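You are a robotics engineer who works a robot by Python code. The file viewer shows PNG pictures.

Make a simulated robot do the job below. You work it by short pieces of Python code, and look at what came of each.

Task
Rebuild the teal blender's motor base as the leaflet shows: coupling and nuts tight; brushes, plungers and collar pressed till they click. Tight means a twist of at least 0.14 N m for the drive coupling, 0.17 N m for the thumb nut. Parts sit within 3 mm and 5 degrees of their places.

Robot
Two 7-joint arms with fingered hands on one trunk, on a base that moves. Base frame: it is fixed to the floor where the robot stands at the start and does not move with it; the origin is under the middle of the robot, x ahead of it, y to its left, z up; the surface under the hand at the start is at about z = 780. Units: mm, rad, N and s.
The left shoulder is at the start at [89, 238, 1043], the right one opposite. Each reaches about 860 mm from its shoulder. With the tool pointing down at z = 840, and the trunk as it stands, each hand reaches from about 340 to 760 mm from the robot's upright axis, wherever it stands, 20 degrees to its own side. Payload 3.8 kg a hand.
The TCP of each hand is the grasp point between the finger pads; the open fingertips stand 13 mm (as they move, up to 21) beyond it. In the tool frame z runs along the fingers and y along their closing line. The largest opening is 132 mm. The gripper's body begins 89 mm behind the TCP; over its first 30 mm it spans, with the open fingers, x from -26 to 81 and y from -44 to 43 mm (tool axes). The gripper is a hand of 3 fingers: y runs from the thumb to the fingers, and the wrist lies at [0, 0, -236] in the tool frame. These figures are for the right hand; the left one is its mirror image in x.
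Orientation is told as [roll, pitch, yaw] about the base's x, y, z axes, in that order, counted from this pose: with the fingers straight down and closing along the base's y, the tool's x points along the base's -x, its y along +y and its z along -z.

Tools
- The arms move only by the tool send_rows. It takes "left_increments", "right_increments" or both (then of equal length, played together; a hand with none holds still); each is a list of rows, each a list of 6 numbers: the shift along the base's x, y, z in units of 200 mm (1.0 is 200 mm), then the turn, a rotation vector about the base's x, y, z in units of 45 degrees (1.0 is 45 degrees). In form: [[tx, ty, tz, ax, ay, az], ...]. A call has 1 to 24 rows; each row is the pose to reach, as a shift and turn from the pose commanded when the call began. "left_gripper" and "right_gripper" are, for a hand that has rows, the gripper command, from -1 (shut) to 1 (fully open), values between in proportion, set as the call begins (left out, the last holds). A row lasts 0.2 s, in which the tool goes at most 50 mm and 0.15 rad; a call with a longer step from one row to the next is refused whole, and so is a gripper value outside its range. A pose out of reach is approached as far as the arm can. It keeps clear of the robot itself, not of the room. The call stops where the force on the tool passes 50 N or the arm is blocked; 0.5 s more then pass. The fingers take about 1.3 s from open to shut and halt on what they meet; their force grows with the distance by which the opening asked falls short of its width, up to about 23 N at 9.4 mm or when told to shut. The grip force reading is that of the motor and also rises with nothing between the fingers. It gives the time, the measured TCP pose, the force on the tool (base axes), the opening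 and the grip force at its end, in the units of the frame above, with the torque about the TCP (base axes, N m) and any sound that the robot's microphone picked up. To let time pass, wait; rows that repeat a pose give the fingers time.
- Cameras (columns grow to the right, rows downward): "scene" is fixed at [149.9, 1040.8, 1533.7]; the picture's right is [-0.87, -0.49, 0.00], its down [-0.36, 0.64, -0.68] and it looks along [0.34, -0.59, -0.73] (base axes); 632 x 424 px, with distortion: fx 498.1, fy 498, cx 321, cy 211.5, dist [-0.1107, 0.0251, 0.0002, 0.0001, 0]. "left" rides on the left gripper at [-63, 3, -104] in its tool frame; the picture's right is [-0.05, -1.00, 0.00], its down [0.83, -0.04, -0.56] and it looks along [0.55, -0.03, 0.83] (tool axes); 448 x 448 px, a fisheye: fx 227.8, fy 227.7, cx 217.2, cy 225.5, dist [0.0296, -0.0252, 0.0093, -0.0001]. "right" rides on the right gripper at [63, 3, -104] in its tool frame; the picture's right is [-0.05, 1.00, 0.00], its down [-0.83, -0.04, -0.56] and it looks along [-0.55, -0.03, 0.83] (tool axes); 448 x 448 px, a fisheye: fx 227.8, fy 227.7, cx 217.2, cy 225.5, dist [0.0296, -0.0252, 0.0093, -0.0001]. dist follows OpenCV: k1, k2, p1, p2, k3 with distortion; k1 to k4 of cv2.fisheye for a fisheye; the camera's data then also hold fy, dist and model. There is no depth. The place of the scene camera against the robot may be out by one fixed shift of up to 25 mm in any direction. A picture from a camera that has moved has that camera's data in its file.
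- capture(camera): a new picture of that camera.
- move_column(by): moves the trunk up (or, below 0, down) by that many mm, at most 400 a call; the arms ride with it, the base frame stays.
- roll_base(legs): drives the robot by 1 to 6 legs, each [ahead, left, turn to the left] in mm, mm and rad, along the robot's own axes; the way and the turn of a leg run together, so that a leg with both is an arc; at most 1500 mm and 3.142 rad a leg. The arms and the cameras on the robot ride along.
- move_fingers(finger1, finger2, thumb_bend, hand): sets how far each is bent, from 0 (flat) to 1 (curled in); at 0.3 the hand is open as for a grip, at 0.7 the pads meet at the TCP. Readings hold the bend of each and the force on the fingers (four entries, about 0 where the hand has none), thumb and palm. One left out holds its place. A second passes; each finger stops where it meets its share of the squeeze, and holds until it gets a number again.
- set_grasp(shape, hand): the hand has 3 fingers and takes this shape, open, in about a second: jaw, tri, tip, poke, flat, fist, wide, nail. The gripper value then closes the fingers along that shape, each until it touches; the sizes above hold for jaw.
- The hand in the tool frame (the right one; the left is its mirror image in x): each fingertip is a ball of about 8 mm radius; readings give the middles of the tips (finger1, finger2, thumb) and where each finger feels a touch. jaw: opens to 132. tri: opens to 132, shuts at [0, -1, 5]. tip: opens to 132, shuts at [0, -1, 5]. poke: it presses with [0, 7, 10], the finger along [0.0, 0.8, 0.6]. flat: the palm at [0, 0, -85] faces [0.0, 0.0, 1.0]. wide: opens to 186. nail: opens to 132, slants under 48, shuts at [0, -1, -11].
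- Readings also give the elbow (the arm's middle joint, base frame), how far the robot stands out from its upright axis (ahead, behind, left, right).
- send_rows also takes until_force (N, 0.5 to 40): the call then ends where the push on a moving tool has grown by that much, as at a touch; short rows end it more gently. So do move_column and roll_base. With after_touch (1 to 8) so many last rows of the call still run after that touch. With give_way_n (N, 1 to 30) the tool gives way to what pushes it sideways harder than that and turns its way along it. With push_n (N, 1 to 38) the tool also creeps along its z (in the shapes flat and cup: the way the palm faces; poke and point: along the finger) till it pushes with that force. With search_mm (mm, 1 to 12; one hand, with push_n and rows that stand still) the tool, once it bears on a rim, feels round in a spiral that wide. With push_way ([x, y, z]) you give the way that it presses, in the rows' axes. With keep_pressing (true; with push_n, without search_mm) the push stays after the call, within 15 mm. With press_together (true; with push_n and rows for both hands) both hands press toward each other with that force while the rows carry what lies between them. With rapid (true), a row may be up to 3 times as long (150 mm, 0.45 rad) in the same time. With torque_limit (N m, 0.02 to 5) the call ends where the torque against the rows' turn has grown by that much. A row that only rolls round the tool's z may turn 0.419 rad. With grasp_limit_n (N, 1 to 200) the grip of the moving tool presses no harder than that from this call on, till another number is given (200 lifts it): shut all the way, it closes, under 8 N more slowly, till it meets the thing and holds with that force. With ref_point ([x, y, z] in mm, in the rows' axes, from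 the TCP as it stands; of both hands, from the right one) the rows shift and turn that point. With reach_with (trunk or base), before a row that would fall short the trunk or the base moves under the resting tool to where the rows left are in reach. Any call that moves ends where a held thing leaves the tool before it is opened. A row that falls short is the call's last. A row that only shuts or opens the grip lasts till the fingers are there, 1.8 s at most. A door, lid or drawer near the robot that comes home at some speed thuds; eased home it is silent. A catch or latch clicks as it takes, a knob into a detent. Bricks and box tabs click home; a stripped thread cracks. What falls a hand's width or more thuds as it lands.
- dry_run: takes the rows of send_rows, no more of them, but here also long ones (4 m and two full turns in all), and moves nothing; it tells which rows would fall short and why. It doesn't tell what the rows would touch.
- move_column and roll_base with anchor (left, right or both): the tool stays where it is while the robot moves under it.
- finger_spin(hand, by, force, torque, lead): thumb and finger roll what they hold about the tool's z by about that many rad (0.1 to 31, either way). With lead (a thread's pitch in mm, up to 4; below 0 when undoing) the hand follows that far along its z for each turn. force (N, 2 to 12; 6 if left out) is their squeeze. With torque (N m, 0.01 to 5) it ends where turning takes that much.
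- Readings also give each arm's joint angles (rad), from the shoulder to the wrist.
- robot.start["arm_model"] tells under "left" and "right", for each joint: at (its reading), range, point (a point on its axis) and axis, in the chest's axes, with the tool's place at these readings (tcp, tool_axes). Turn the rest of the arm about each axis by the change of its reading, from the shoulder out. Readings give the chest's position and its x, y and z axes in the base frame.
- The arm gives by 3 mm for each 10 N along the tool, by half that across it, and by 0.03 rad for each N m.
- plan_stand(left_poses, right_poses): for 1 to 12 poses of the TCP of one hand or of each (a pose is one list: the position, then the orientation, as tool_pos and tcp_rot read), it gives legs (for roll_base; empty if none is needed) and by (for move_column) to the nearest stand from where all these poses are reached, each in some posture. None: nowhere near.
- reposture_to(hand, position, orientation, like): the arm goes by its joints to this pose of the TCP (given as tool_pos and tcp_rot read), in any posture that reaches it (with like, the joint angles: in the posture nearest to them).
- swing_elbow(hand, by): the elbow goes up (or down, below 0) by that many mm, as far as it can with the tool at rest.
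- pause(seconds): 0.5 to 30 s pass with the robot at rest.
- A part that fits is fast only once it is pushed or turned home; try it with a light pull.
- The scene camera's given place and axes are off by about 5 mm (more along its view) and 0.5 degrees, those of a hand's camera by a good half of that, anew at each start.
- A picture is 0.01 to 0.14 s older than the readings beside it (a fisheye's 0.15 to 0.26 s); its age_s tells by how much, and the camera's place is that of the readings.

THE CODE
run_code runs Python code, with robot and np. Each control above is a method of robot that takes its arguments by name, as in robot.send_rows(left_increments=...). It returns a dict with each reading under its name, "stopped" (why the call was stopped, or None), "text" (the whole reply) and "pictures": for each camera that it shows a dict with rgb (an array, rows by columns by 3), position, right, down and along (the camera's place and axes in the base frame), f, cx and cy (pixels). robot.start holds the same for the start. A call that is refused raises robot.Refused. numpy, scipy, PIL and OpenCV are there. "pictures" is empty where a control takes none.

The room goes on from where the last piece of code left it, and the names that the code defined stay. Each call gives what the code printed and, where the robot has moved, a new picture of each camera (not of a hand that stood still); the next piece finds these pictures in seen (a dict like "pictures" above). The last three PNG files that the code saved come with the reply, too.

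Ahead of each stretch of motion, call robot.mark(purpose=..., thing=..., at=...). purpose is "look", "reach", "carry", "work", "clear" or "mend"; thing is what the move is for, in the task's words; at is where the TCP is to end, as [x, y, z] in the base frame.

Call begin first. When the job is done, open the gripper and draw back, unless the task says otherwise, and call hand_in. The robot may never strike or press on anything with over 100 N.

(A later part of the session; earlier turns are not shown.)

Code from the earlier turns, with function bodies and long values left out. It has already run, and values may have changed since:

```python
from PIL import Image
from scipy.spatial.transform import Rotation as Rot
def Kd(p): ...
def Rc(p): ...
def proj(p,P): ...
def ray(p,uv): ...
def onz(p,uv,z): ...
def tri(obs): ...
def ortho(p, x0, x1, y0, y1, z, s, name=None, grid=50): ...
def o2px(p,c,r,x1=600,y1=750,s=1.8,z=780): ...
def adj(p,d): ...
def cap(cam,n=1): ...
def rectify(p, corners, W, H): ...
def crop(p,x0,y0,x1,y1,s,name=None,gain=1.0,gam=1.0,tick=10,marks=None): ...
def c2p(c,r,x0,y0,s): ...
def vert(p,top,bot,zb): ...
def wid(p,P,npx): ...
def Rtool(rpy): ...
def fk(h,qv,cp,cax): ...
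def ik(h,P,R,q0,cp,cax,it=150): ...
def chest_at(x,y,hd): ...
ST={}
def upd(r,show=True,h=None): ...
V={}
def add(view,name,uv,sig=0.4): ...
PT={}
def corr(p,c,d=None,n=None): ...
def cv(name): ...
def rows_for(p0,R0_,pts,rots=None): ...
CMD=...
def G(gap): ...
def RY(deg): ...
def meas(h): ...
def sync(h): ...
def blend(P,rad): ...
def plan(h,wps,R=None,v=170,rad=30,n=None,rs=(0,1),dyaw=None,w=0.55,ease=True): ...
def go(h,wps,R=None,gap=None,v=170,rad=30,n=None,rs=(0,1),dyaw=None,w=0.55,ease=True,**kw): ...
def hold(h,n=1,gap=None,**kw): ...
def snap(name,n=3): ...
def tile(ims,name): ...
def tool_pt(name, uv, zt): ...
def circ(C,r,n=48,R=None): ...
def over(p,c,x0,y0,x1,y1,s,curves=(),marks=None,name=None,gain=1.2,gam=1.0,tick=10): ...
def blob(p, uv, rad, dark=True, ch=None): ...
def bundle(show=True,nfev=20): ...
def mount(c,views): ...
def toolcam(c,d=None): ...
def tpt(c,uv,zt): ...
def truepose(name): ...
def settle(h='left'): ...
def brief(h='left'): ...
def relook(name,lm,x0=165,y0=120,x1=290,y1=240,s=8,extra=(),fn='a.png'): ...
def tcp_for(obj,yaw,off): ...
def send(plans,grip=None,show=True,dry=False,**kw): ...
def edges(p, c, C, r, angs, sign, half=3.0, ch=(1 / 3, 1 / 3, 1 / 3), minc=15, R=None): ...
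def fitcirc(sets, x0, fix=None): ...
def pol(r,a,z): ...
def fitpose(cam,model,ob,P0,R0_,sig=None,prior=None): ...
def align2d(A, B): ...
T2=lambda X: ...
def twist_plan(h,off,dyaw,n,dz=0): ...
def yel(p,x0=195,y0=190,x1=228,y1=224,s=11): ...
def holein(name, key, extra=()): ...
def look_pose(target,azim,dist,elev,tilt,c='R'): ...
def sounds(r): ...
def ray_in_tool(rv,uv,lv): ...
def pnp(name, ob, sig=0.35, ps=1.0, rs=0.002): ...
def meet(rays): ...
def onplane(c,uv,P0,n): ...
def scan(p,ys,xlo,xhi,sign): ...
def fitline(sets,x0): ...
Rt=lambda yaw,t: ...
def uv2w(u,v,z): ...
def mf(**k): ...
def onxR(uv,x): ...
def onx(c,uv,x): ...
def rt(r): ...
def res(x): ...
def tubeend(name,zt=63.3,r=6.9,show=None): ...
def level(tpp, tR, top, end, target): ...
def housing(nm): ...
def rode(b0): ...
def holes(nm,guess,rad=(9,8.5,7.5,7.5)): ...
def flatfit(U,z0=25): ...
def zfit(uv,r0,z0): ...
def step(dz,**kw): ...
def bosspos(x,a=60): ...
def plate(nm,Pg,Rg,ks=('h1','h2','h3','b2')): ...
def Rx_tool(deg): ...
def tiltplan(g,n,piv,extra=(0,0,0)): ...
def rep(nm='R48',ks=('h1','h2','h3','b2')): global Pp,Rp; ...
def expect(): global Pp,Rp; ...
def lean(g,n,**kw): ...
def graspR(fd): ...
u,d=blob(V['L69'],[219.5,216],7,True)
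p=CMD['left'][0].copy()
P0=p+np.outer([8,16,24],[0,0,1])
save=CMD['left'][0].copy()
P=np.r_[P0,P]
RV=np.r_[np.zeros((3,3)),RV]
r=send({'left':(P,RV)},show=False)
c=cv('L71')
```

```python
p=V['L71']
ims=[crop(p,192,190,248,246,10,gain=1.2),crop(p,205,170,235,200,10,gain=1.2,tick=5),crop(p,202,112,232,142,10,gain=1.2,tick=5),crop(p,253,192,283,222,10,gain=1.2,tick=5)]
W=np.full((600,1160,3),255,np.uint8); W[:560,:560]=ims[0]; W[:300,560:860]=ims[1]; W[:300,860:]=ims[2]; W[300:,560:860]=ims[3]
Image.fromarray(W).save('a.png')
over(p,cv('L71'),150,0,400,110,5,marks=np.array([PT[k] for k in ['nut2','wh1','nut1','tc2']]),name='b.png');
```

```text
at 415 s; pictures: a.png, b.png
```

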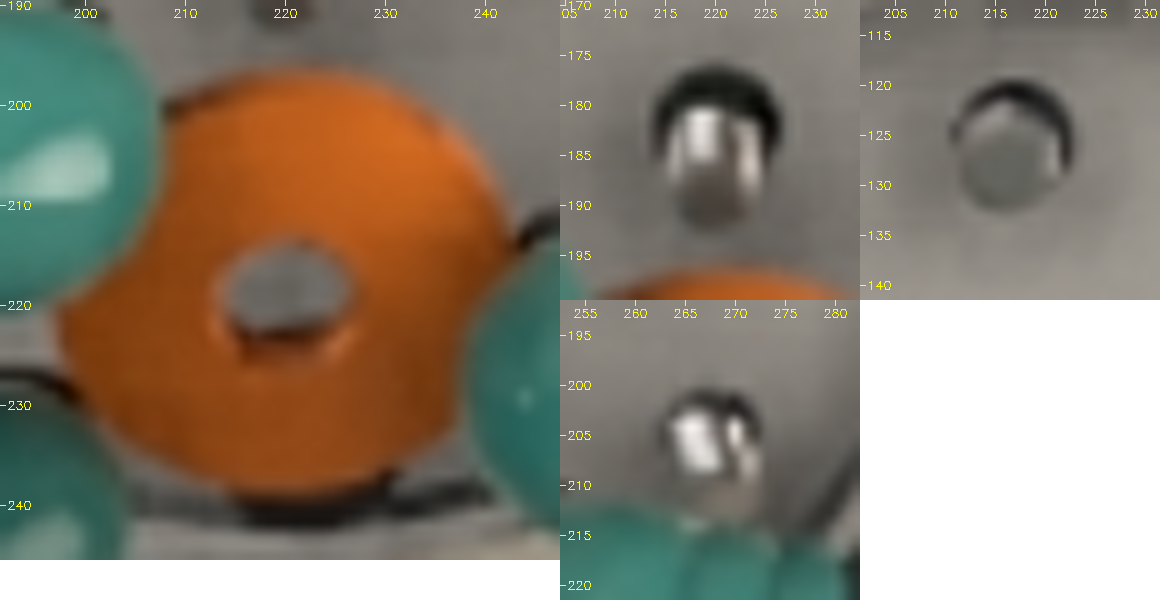

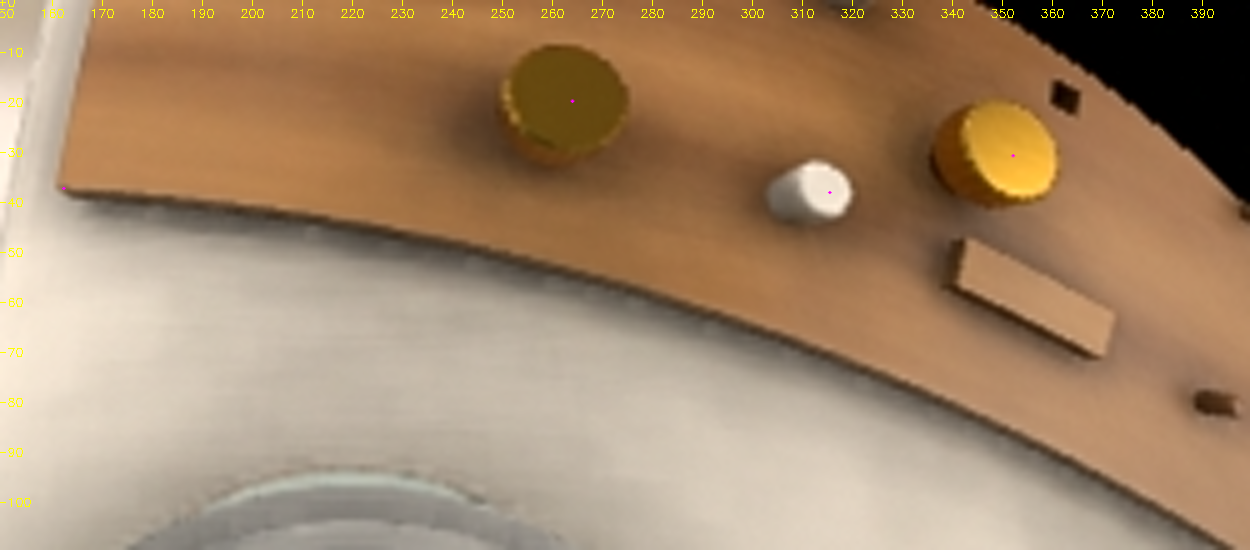

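```python
ob={'Bt':[215.8,128.0],'ntop':[219.7,188.5],'At':[269.2,210.6],'nut2':[262.8,19.2],'wh1':[314.9,37.4],'nut1':[351.4,29.6],'tc2':[161.4,37.4]}
tp,tR=pnp('L71',ob,sig=0.5,ps=4); print(tp,np.degrees(Rot.from_matrix(tR@RY(90).T).as_rotvec()))
c=cv('L71'); k=toolcam('L')
# washer outline in the tool frame
e=edges(p,k,np.array([0,-1,-6.0]),12.6,np.arange(0,360,6),-1,half=3,ch=(1,0,-1),minc=12)
im=crop(p,192,190,248,246,14,gain=1.2,marks=e,name='a.png')
for zt in(-5,-6,-7): print(zt,tpt('L',np.array([[220.0,219.7]]),zt))
sh=onz(c,np.array([[219.7,188.5]]),900.15)[0]; print('shaft',sh,tR.T@(sh-tp))
for nm,uv in [('b1',[273.3,157.3]),('b2',[164.4,162.7])]:
    u,d=blob(p,uv,6.5,True); print(nm,u,d,onz(c,u[None],898.4))
```

```text
L71 pnp [ 1.54 -0.85  1.08] [0.   0.11 0.06] [-0.1 -0.   0.6  0.3  0.1  0.2 -0.1 -0.1 -0.7 -0.2 -0.5  0.2  0.2 -0.8]
[419.46 520.76 932.95] [-0.44  0.15  0.09]
-5 [[ 0.6  -1.11 -5.  ]]
-6 [[-0.03 -1.07 -6.  ]]
-7 [[-0.67 -1.02 -7.  ]]
shaft [420.5  520.91 900.15] [-0.39 -1.14 32.79]
b1 [273.37 157.54] 9.871078610636808 [[454.08 545.07 898.4 ]]
b2 [165.07 163.1 ] 9.414436755304054 [[383.52 537.02 898.4 ]]
at 415 s; pictures: a.png
```

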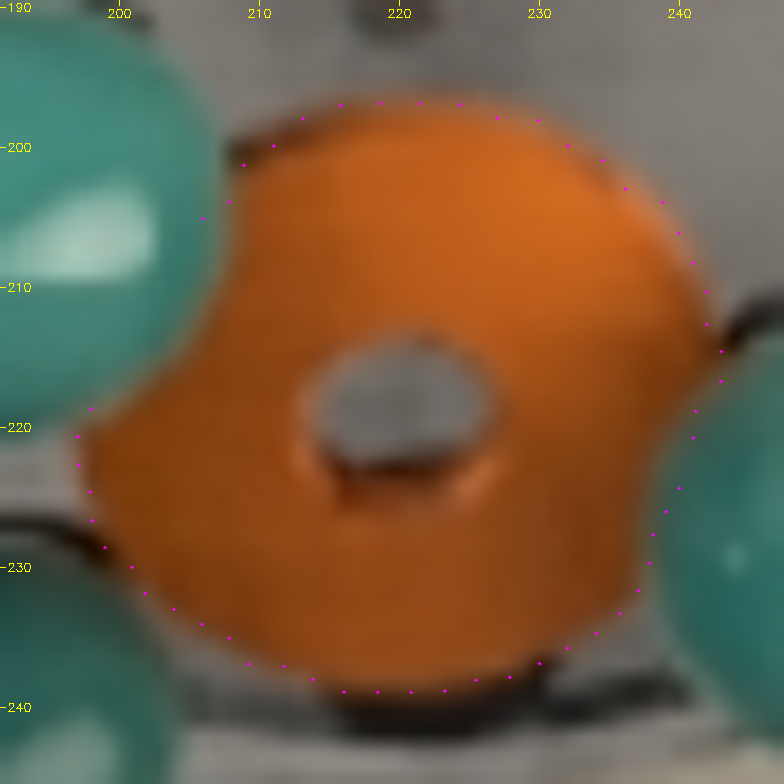

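```python
PT['b1']=np.array([454.08,545.07,898.4]); PT['b2']=np.array([383.52,537.02,898.4]); SH=np.array([420.55,520.9,900.15])
PT['Bt2']=onz(c,np.array([[215.8,128.0]]),897.7)[0]; print(PT['Bt2'])
WO=np.array([0,-1.1,-3.0])
w=tp+tR@WO; d=SH+[0,0,3]-w; print(w,d)
robot.mark(purpose='carry',thing='orange washer',at=[419.5,520.9,892])
r=go('left',[CMD['left'][0]+d],n=5,show=False); brief('left'); settle(); snap('L72')
p=V['L72']; c=cv('L72')
over(p,c,110,90,330,310,5,marks=np.array([PT[k] for k in ['At','Bt2','Ct','ntop','b1','b2']]),name='a.png');
```

```text
[415.68 561.24 897.7 ]
[420.56 520.79 935.94] [ -0.01   0.11 -32.79]
  left [419.4, 519.9, 898.4] cmd [417.99 517.11 899.21] F [-0.2, 0.5, 1.0] gap 13.8 ff [1.7, 1.9, 0.0, 0.0, 3.6, 0.1] stop None t 416.8
at 417 s; pictures: scene, left, a.png
```

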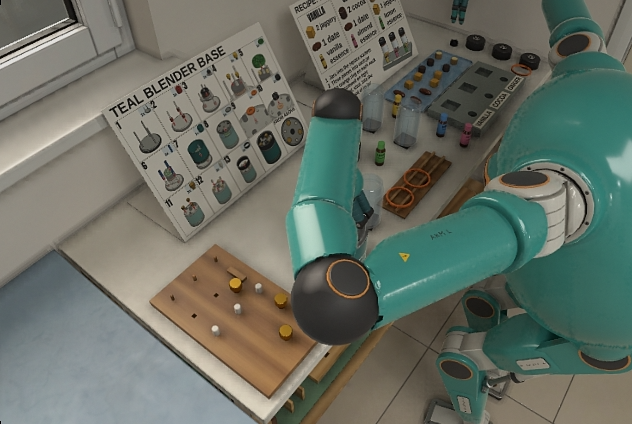

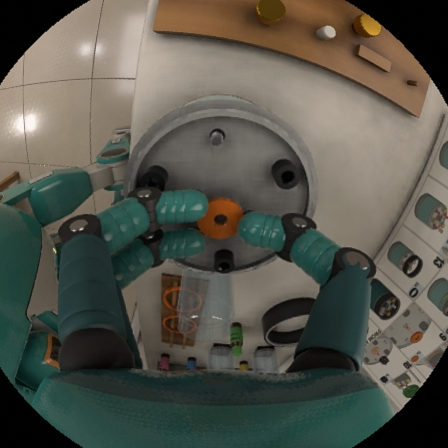

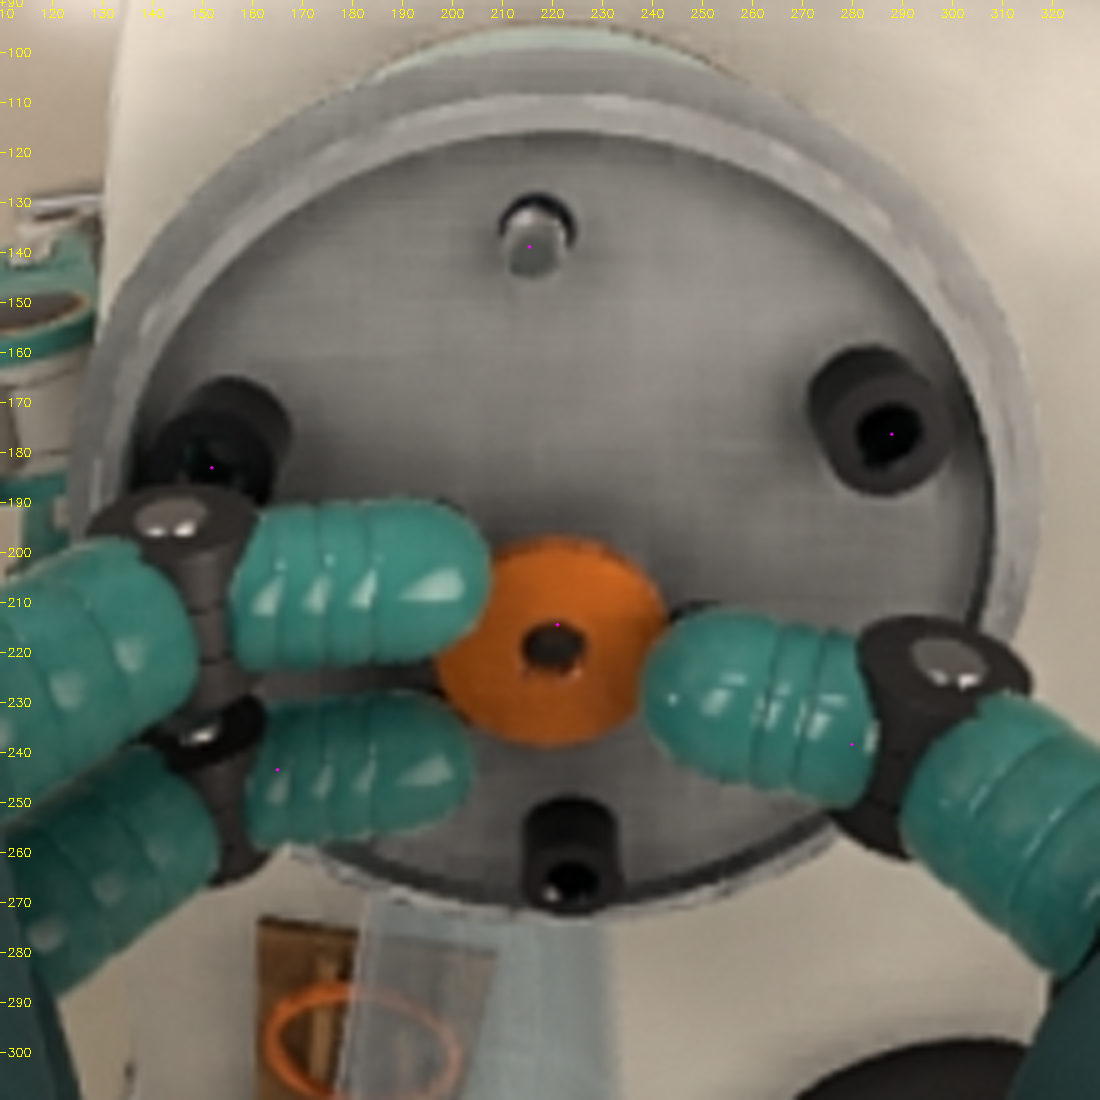

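```python
u1,d=blob(p,[287.3,176.5],9,True); print(u1,d)
ob={'Bt2':[215.3,140.0],'b1':u1}
for kk,dark,rad in [('wh1',False,8),('nut2',True,17)]:
    uv=proj(c,PT[kk][None])[0]; print(kk,uv,blob(p,uv,rad,dark))
ob['wh1']=blob(p,proj(c,PT['wh1'][None])[0],8,False)[0]
tp,tR=pnp('L72',ob,sig=0.5,ps=4); w=tp+tR@WO; print(tp,w,SH-w)
u3,d=blob(p,[223.6,265.6],6.5,True); print(u3,d,onz(cv('L72'),u3[None],898.4))
ims=[crop(p,200,122,232,154,12,gain=1.2,tick=5,marks=[ob['Bt2']]),crop(p,271,160,303,192,12,gain=2,tick=5,marks=[u1]),crop(p,208,246,240,278,12,gain=2,tick=5,marks=[u3])]
Image.fromarray(np.hstack(ims)).save('a.png')
```

```text
[286.99 176.5 ] 12.775845806913198
wh1 [329.47  30.29] (array([329.23,  31.04]), np.float64(11.821084554078958))
nut2 [270.75   7.25] (array([270.73,  -1.43]), np.float64(6.579524642479541))
L72 pnp [0.06 0.68 0.93] [-0.02  0.02  0.  ] [-0.  -0.3  0.1  0.3 -0.2  0.1]
[419.31 520.7  899.56] [420.42 520.73 902.55] [ 0.13  0.17 -2.4 ]
[224.1  265.49] 8.61403339011144 [[425.72 480.24 898.4 ]]
at 417 s; pictures: a.png
```

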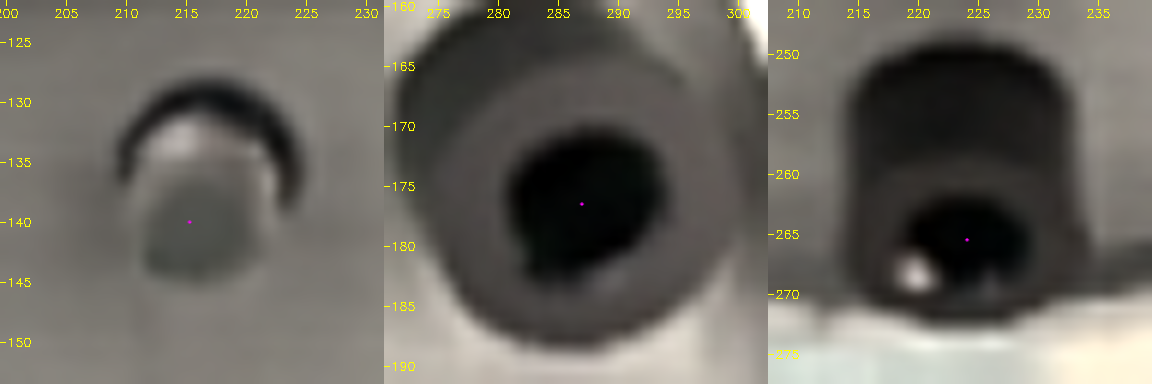

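```python
PT['b3']=np.array([425.72,480.24,898.4])
r=go('left',[CMD['left'][0]+[0.1,0.15,-7.0]],n=5,ease=False,until_force=2.5,show=False); brief('left'); print(r.get('left_touch'),r['left_fingertips'])
settle(); snap('L73'); print(ST['left_mean force'])
crop(V['L73'],140,165,310,275,7,name='a.png');
```

```text
left [419.9, 521.2, 891.8] cmd [418.09 517.26 892.21] F [0.9, 0.5, 0.4] gap 13.8 ff [1.7, 1.8, 0.0, 0.0, 3.6, 0.1] stop None t 418.6
[[-7.4, 8.0, -3.6], [7.2, 9.1, -3.4], [1.9, -14.5, -3.4]] [[-11.3, 12.5, -11.0], [12.5, 14.4, -9.5], [0.2, -18.4, -11.4]]
[0.23, -0.15, -0.36]
at 419 s; pictures: scene, left, a.png
```

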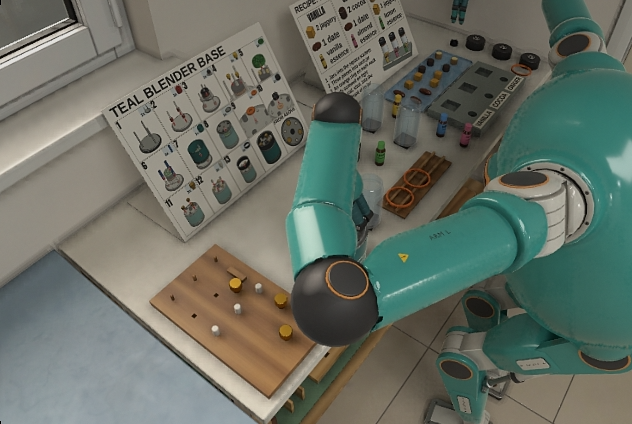

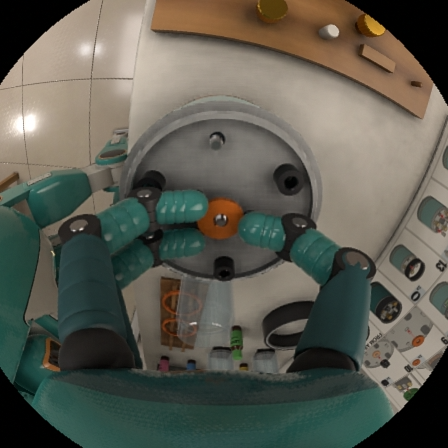

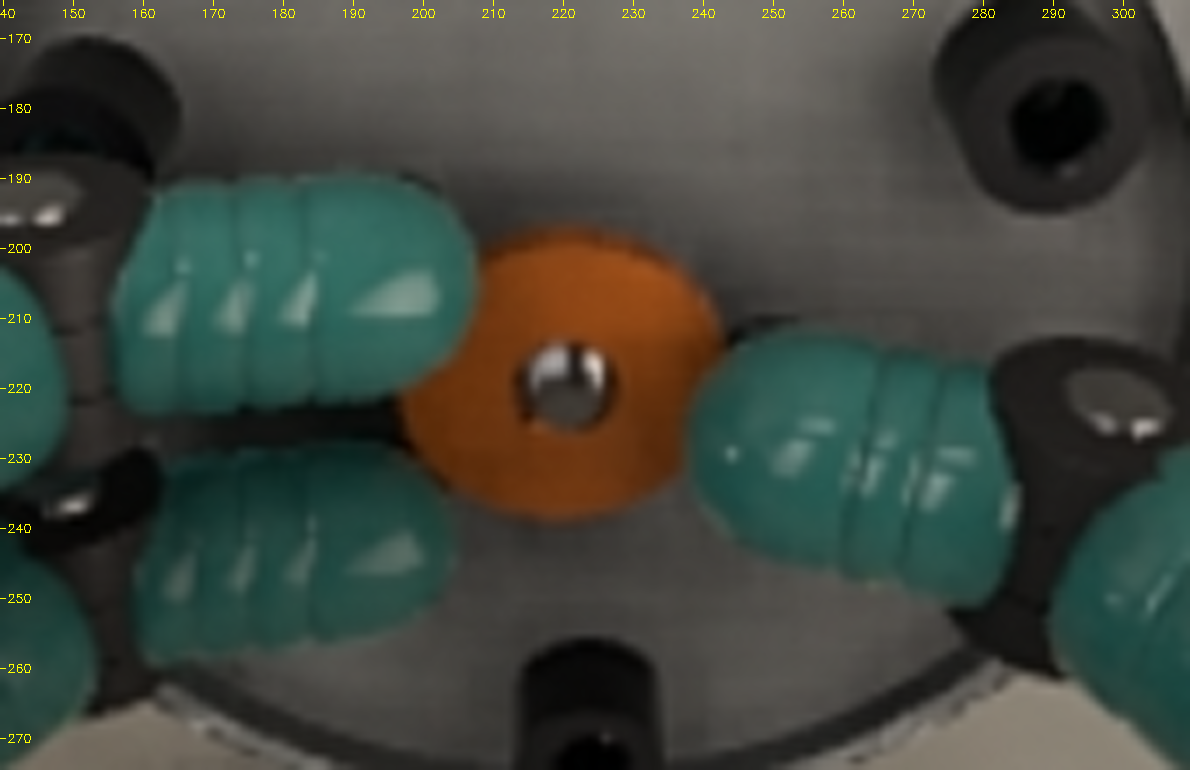

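```python
p=CMD['left'][0].copy()
robot.mark(purpose='clear',thing='orange washer',at=[420,521,935])
P,RV=plan('left',[[p[0],p[1],936]],None,n=5)
P=np.r_[np.repeat(p[None],3,0),P]; RV=np.r_[np.zeros((3,3)),RV]
r=send({'left':(P,RV)},{'left':G(32)},show=False); brief('left'); print(sounds(r),r['left_fingertips'])
if not r['stopped']:
    r=upd(robot.set_grasp(shape='tip',hand='left'),False); brief('left'); print(r['left_fingertips'])
    snap('L74'); p=V['L74']; c=cv('L74')
    over(p,c,110,70,330,290,5,marks=np.array([PT[k] for k in ['At','Bt2','Ct','ntop','b1','b2','b3']]),name='a.png');
```

```text
left [420.3, 520.3, 935.7] cmd [418.09 517.26 936.  ] F [-0.2, -0.2, 0.1] gap 31.6 ff [0.0, 0.0, 0.0, 0.1, 0.1, 0.0] stop None t 422.1
[] [[-11.9, 23.8, -10.7], [11.3, 24.3, -9.4], [-0.2, -26.4, -11.3]]
  left [420.2, 520.3, 935.3] cmd [418.09 517.26 936.  ] F [-1.0, 0.8, 0.0] gap 129.9 ff [0.1, 0.1, 0.1, 0.1, 0.0, 0.0] stop None t 423.0
[[-11.7, 70.6, 6.2], [11.7, 69.6, 5.1], [0.6, -73.7, 4.6]]
at 423 s; pictures: scene, left, a.png
```

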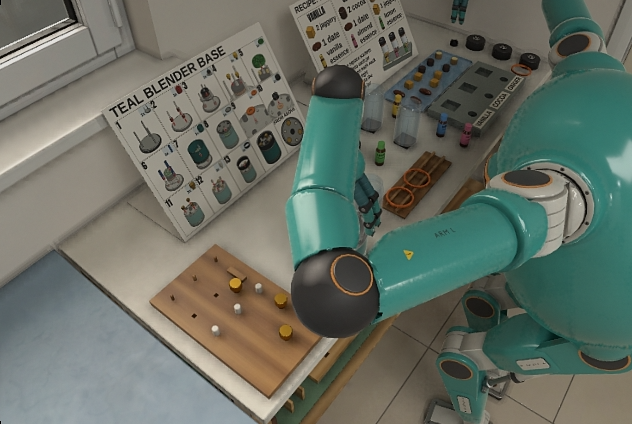

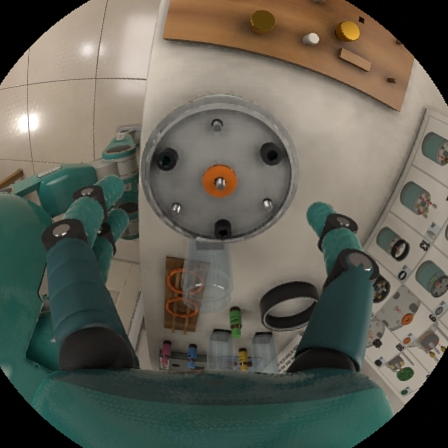

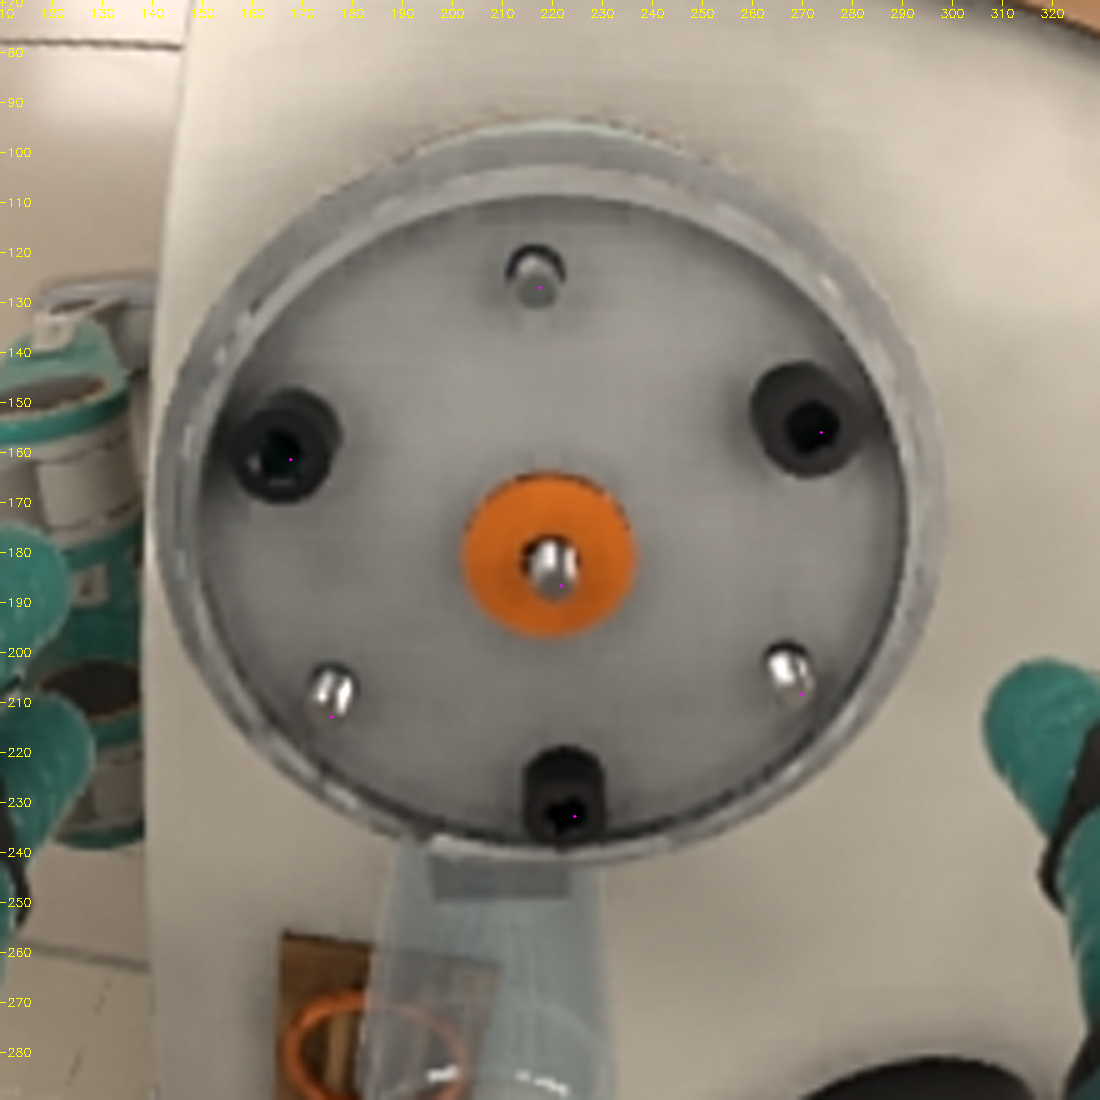

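```python
settle(); snap('L74',4); p=V['L74']
ob={}
for kk,uv in [('b1',[272,155]),('b2',[166,160.5]),('b3',[222.3,232.3])]:
    ob[kk]=blob(p,uv,6.3,True)[0]
ob['wh1']=blob(p,proj(cv('L74'),PT['wh1'][None])[0],7,False)[0]
ob['Bt2']=np.array([216.3,127.2])
tp,tR=pnp('L74',ob,sig=0.5,ps=4); c=cv('L74'); print(tp,ob)
e=edges(p,c,np.array([420.3,520.7,891]),12.6,np.arange(170,370,6),-1,half=3,ch=(1,0,-1),minc=12)
e2=edges(p,c,np.array([420.3,520.7,891]),12.6,np.arange(0,360,6),-1,half=3,ch=(1,0,-1),minc=12)
print(fitcirc([(c,e)],[420,521,891,12.6],{2:891}),fitcirc([(c,e2)],[420,521,891,12.6],{2:890.2}))
ims=[]
for kk in ['At','Bt2','Ct','ntop']:
    u=proj(c,PT[kk][None])[0].round().astype(int); rr=3 if kk=='ntop' else 2.5
    ims.append(over(p,c,u[0]-12,u[1]-14,u[0]+12,u[1]+10,14,curves=[circ(PT[kk],rr,16),circ(np.r_[PT[kk][:2],888],rr,16)],tick=5))
Image.fromarray(np.hstack(ims)).save('a.png')
```

```text
L74 pnp [ 1.07 -0.35  0.24] [-0.01  0.04  0.09] [ 0.3  0.3  0.3  0.5  0.1 -0.1 -0.5 -0.2 -0.3 -0.7]
[419.4  520.46 936.68] {'b1': array([272.01, 155.12]), 'b2': array([165.88, 160.28]), 'b3': array([222.95, 232.32]), 'wh1': array([313.32,  37.66]), 'Bt2': array([216.3, 127.2])}
(array([420.31, 520.08, 891.  ,  12.5 ]), np.float64(0.18790230554960613)) (array([420.33, 519.98, 890.2 ,  12.7 ]), np.float64(0.2146670850588131))
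at 424 s; pictures: scene, a.png
```

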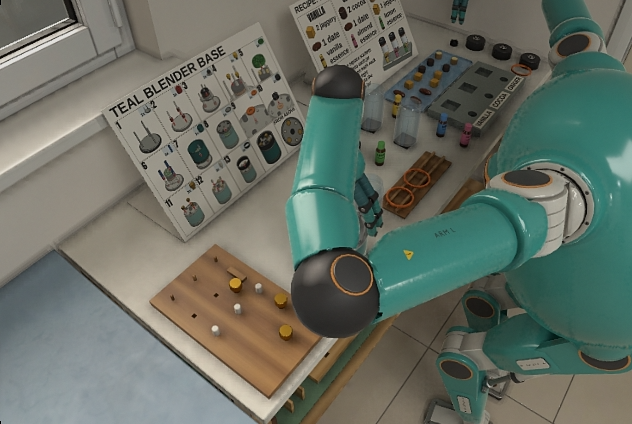

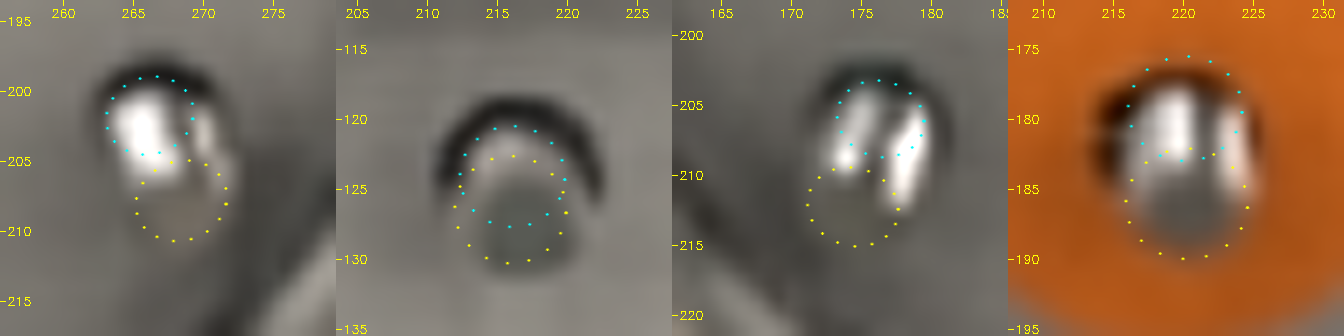

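```python
PT['At']=PT['At']+[0.3,0,0]; PT['Ct']=PT['Ct']+[0.4,0,0]; PT['Bt']=np.array([415.75,561.0,897.7]); PT['ntop']=np.array([420.75,520.75,900.15])
snap('R59',6); p=V['R59']; c=cv('R59'); tp,tR=truepose('R59'); print(tp,V['R59']['tp'],CMD['right'][0],np.degrees(Rot.from_matrix(tR@RY(10).T).as_rotvec()))
u,d=blob(p,[215.7,163.2],18,True); print(u,d,onz(c,u[None],788))
C=onz(c,u[None],788)[0]
over(p,c,190,138,245,193,14,curves=[circ(np.r_[C[:2],781],12),circ(np.r_[C[:2],793],12),circ(np.r_[C[:2],796],12)],name='a.png',gain=2.5)
print(ST['right_fingertips'])
```

```text
[ 508.73 -430.11  880.47] [ 508.4 -430.1  880. ] [ 508.6 -430.7  880. ] [ 0.54  0.56 -0.55]
[214.87 163.23] 28.886531165029865 [[ 508.65 -430.34  788.  ]]
[[11.7, 31.2, 5.0], [-11.3, 31.0, 4.6], [0.1, -32.2, 4.3]]
at 424 s; pictures: a.png
```

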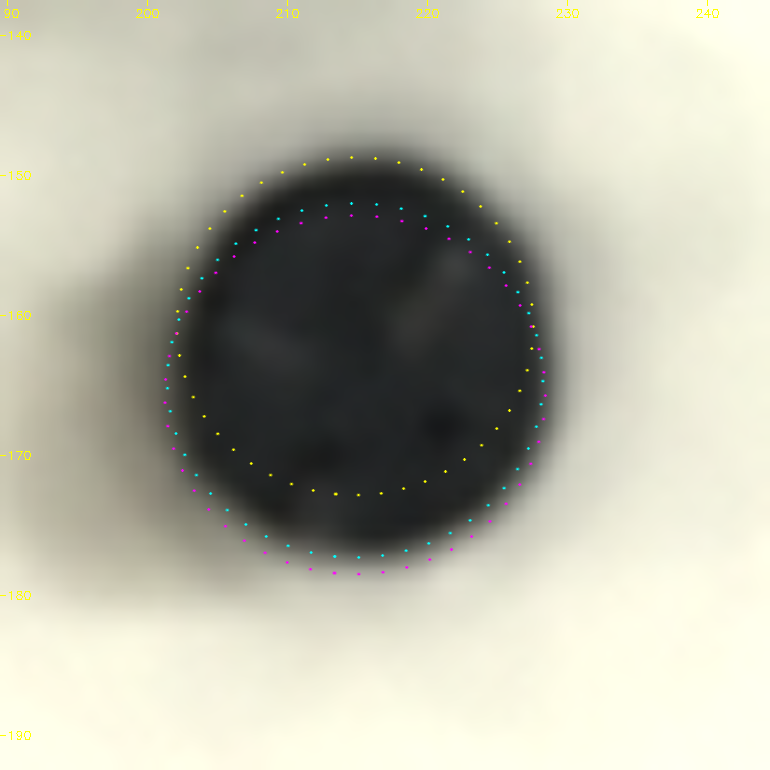

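```python
robot.mark(purpose='reach',thing='drive coupling',at=[508.9,-431.4,796])
Rr=Rot.from_rotvec(np.radians([-0.5,-0.5,0])).as_matrix()@RY(10)
pl=plan('left',[[408.7,704.2,932]],RY(90),n=8)
pr=plan('right',[[508.8,-432.0,803]],Rr,n=8)
r=send({'right':pr,'left':pl},{'left':G(46)},show=False); brief('right'); brief('left')
r=go('right',[[508.8,-432.0,791]],n=6,ease=False,until_force=2.5,show=False); brief('right'); print(r.get('right_touch'),r['right_fingertips'],r['right_tcp_rot'])
settle(); snap('R60',4); snap('L75',3); print(ST['right_mean force'])
crop(V['R60'],140,165,310,285,7,name='a.png',gain=2.2);
```

```text
right [508.7, -431.6, 803.3] cmd [ 508.8 -432.   803. ] F [-0.4, -0.4, -0.1] gap 46.8 ff [0.0, 0.0, 0.1, 0.0, 0.1, 0.0] stop None t 425.6
  left [411.0, 707.7, 930.4] cmd [408.7 704.2 932. ] F [-0.2, -0.4, 0.9] gap 46.2 ff [0.1, 0.1, 0.0, 0.0, 0.0, 0.1] stop None t 425.6
  right [508.1, -432.3, 795.3] cmd [ 508.8 -432.   795.3] F [0.2, -0.5, 2.4] gap 45.2 ff [0.8, 0.8, 0.0, 0.1, 0.0, 0.1] stop stopped in row 6 (right hand): the force on the tool changed by as much as was asked; the commanded pose now lies on the row's line, as far along as the tool got t 427.3
[[10.8, 30.7, 15.0], [-12.1, 31.0, 15.2], None] [[11.7, 31.2, 5.0], [-11.3, 31.0, 4.6], [0.1, -32.2, 4.3]] [-0.005, -0.001, 0.167]
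[-0.16, 0.07, 1.85]
at 428 s; pictures: scene, right, left, a.png
```

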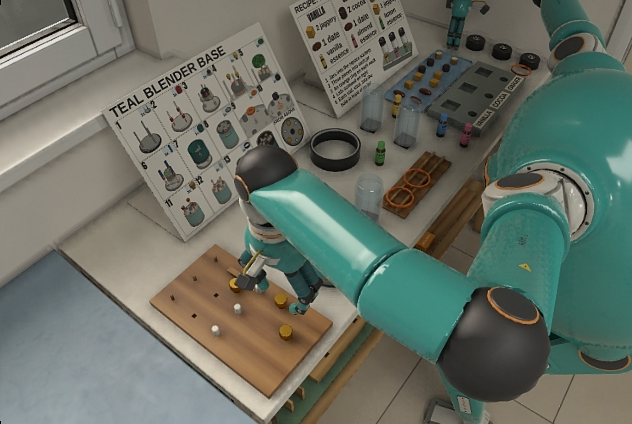

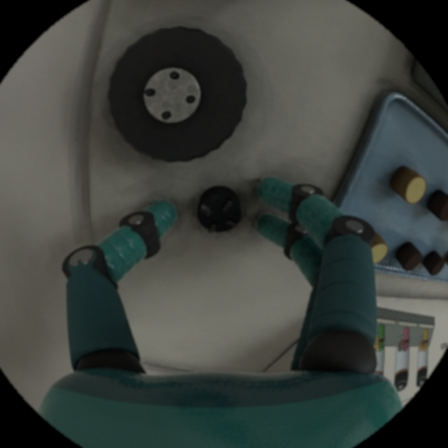

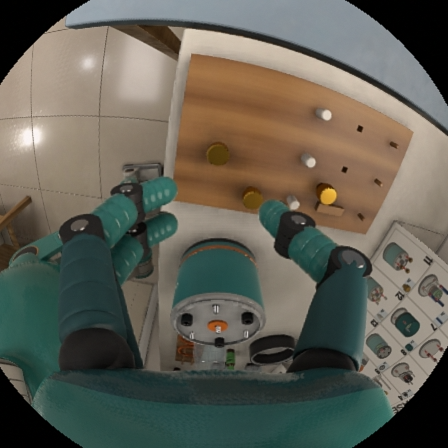

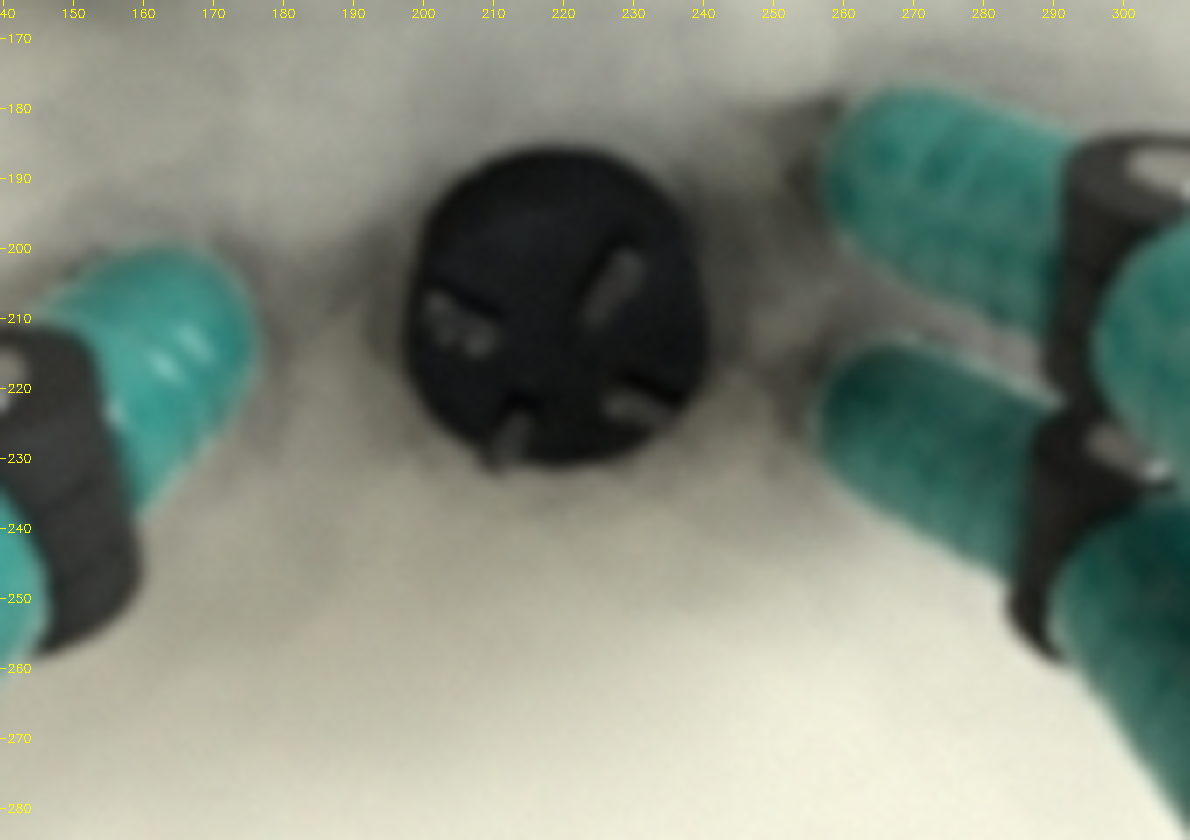

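```python
k=toolcam('R')
over(V['R60'],k,190,178,250,238,12,curves=[circ([0.3,1.5,15],12),circ([0.3,1.5,3.5],12)],name='a.png',gain=2.5)
print(tpt('R',np.array([[219.0,208.3]]),9.3))
r=go('right',[CMD['right'][0]+[0,0,0.4]],n=4,ease=False,gap=0,grasp_limit_n=10,show=False); settle(); brief('right'); print(ST['right_touch'],ST['right_fingertips'],ST['right_mean force'])
snap('R61',4); over(V['R61'],k,170,165,270,255,9,curves=[circ([0.3,1.5,15],12),circ([0.3,1.5,3.5],12)],name='b.png',gain=2.5);
```

```text
[[-1.51  2.04  9.3 ]]
  right [509.2, -432.3, 793.3] cmd [ 508.8 -432.   795.7] F [0.0, -0.2, 0.8] gap 17.2 ff [4.1, 5.1, 0.0, 0.1, 8.4, 0.0] stop None t 430.7
[[8.2, 10.2, 3.2], [-8.3, 11.4, 5.6], [-0.4, -10.0, 3.9]] [[12.0, 15.2, 4.8], [-12.3, 15.5, 5.0], [0.1, -16.8, 3.7]] [-0.25, -0.02, 0.58]
at 431 s; pictures: scene, right, a.png, b.png
```

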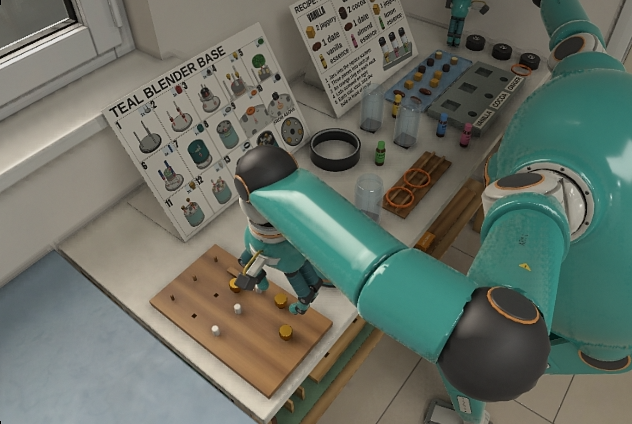

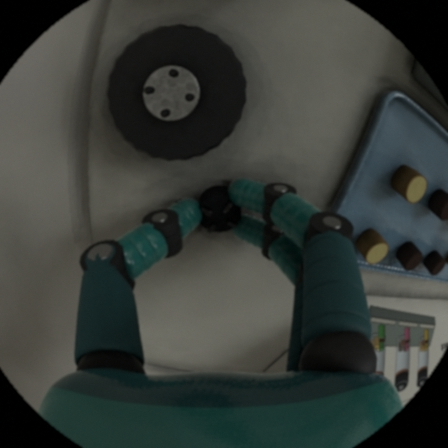

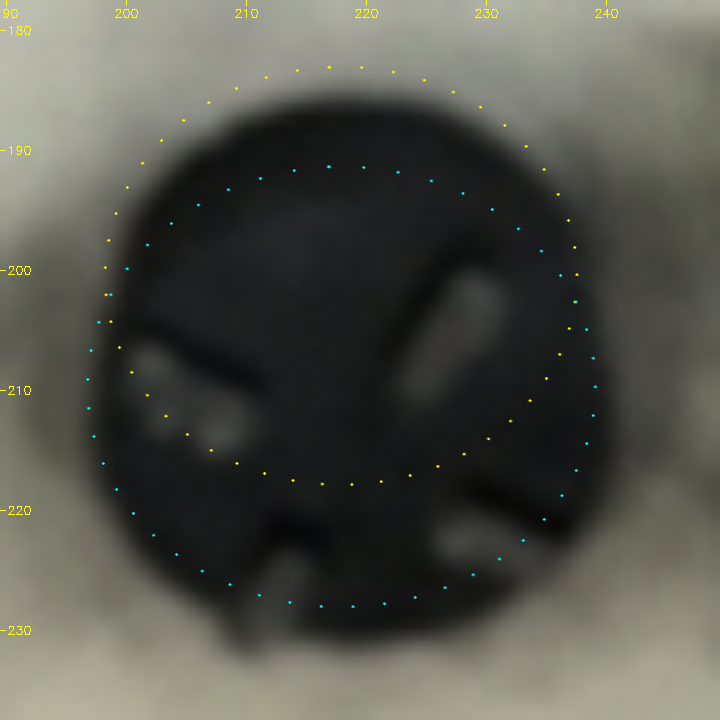

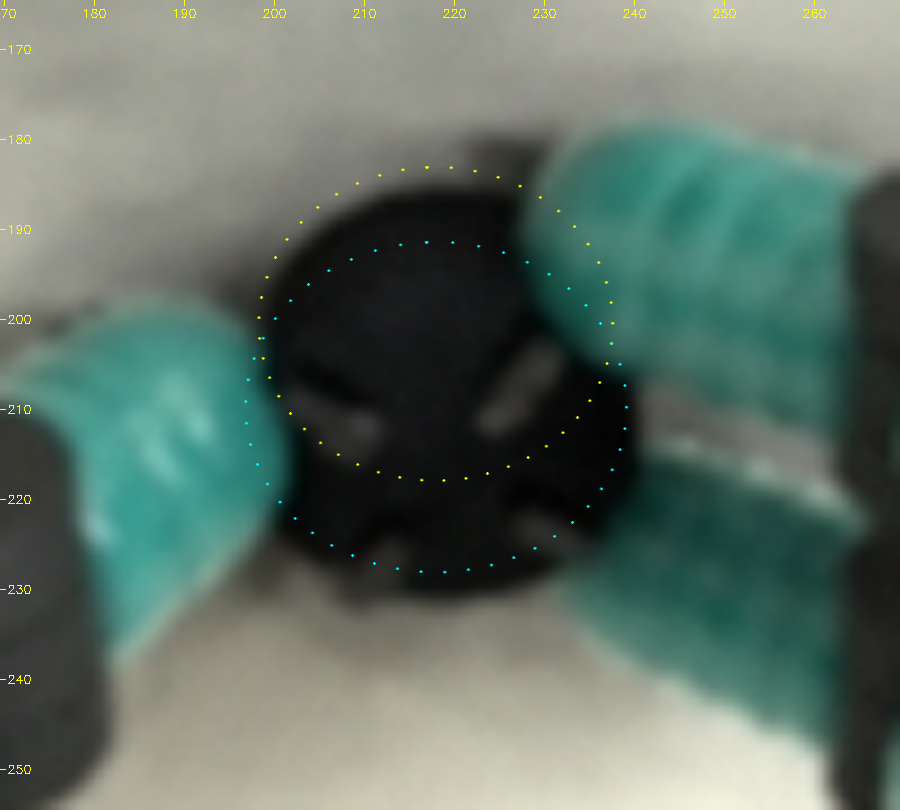

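```python
p=CMD['right'][0].copy(); CF=np.array([-0.5,1.7,14.0])
xy=tcp_for(PT['ntop'],66.5,CF[:2]); print(xy)
robot.mark(purpose='carry',thing='drive coupling',at=[xy[0],xy[1],946])
P,RV=plan('right',[[p[0],p[1],900],[495,-300,955],[428,430,955],[xy[0],xy[1],946]],RY(66.5),v=220,rad=60,rs=(0.15,0.95))
print(len(P),np.linalg.norm(np.diff(P,axis=0),axis=1).max())
r=go('right',[[p[0],p[1],900],[497,-330,950]],None,n=9,rad=60,show=False); brief('right'); print(r['right_fingertips'],r.get('right_touch'))
if not r['stopped'] and r['right_finger_gap']>12:
    r=go('right',[[428,430,955],[xy[0],xy[1],946]],RY(66.5),n=24,rad=60,rs=(0,0.95),show=False); brief('right'); print(r['right_fingertips'],r.get('right_touch'))
    settle(); snap('R62',5); c=cv('R62')
    over(V['R62'],c,110,70,330,290,5,marks=np.array([PT[k] for k in ['At','Bt','Ct','ntop','b1','b2','b3']]),name='a.png',gain=1.5)
```

```text
[422.11 519.61]
32 42.87186089672401
  right [497.7, -331.9, 948.9] cmd [ 497. -330.  950.] F [0.4, -0.6, -1.1] gap 17.1 ff [4.4, 4.8, 0.0, 0.0, 8.2, 0.0] stop None t 432.8
[[12.0, 15.2, 4.8], [-12.3, 15.5, 5.0], [0.1, -16.8, 3.7]] [[8.5, 11.0, 3.7], [-7.9, 11.7, 5.2], [-0.6, -10.2, 3.0]]
  right [422.5, 519.9, 944.3] cmd [422.11 519.61 946.  ] F [0.4, -0.4, 0.2] gap 17.6 ff [3.6, 5.4, 0.1, 0.1, 8.3, 0.1] stop None t 438.0
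[[12.0, 15.2, 4.8], [-12.3, 15.5, 5.0], [0.1, -16.8, 3.7]] [[8.5, 9.5, 4.1], [-8.0, 12.0, 4.8], [-0.9, -9.7, 3.8]]
at 439 s; pictures: scene, right, a.png
```

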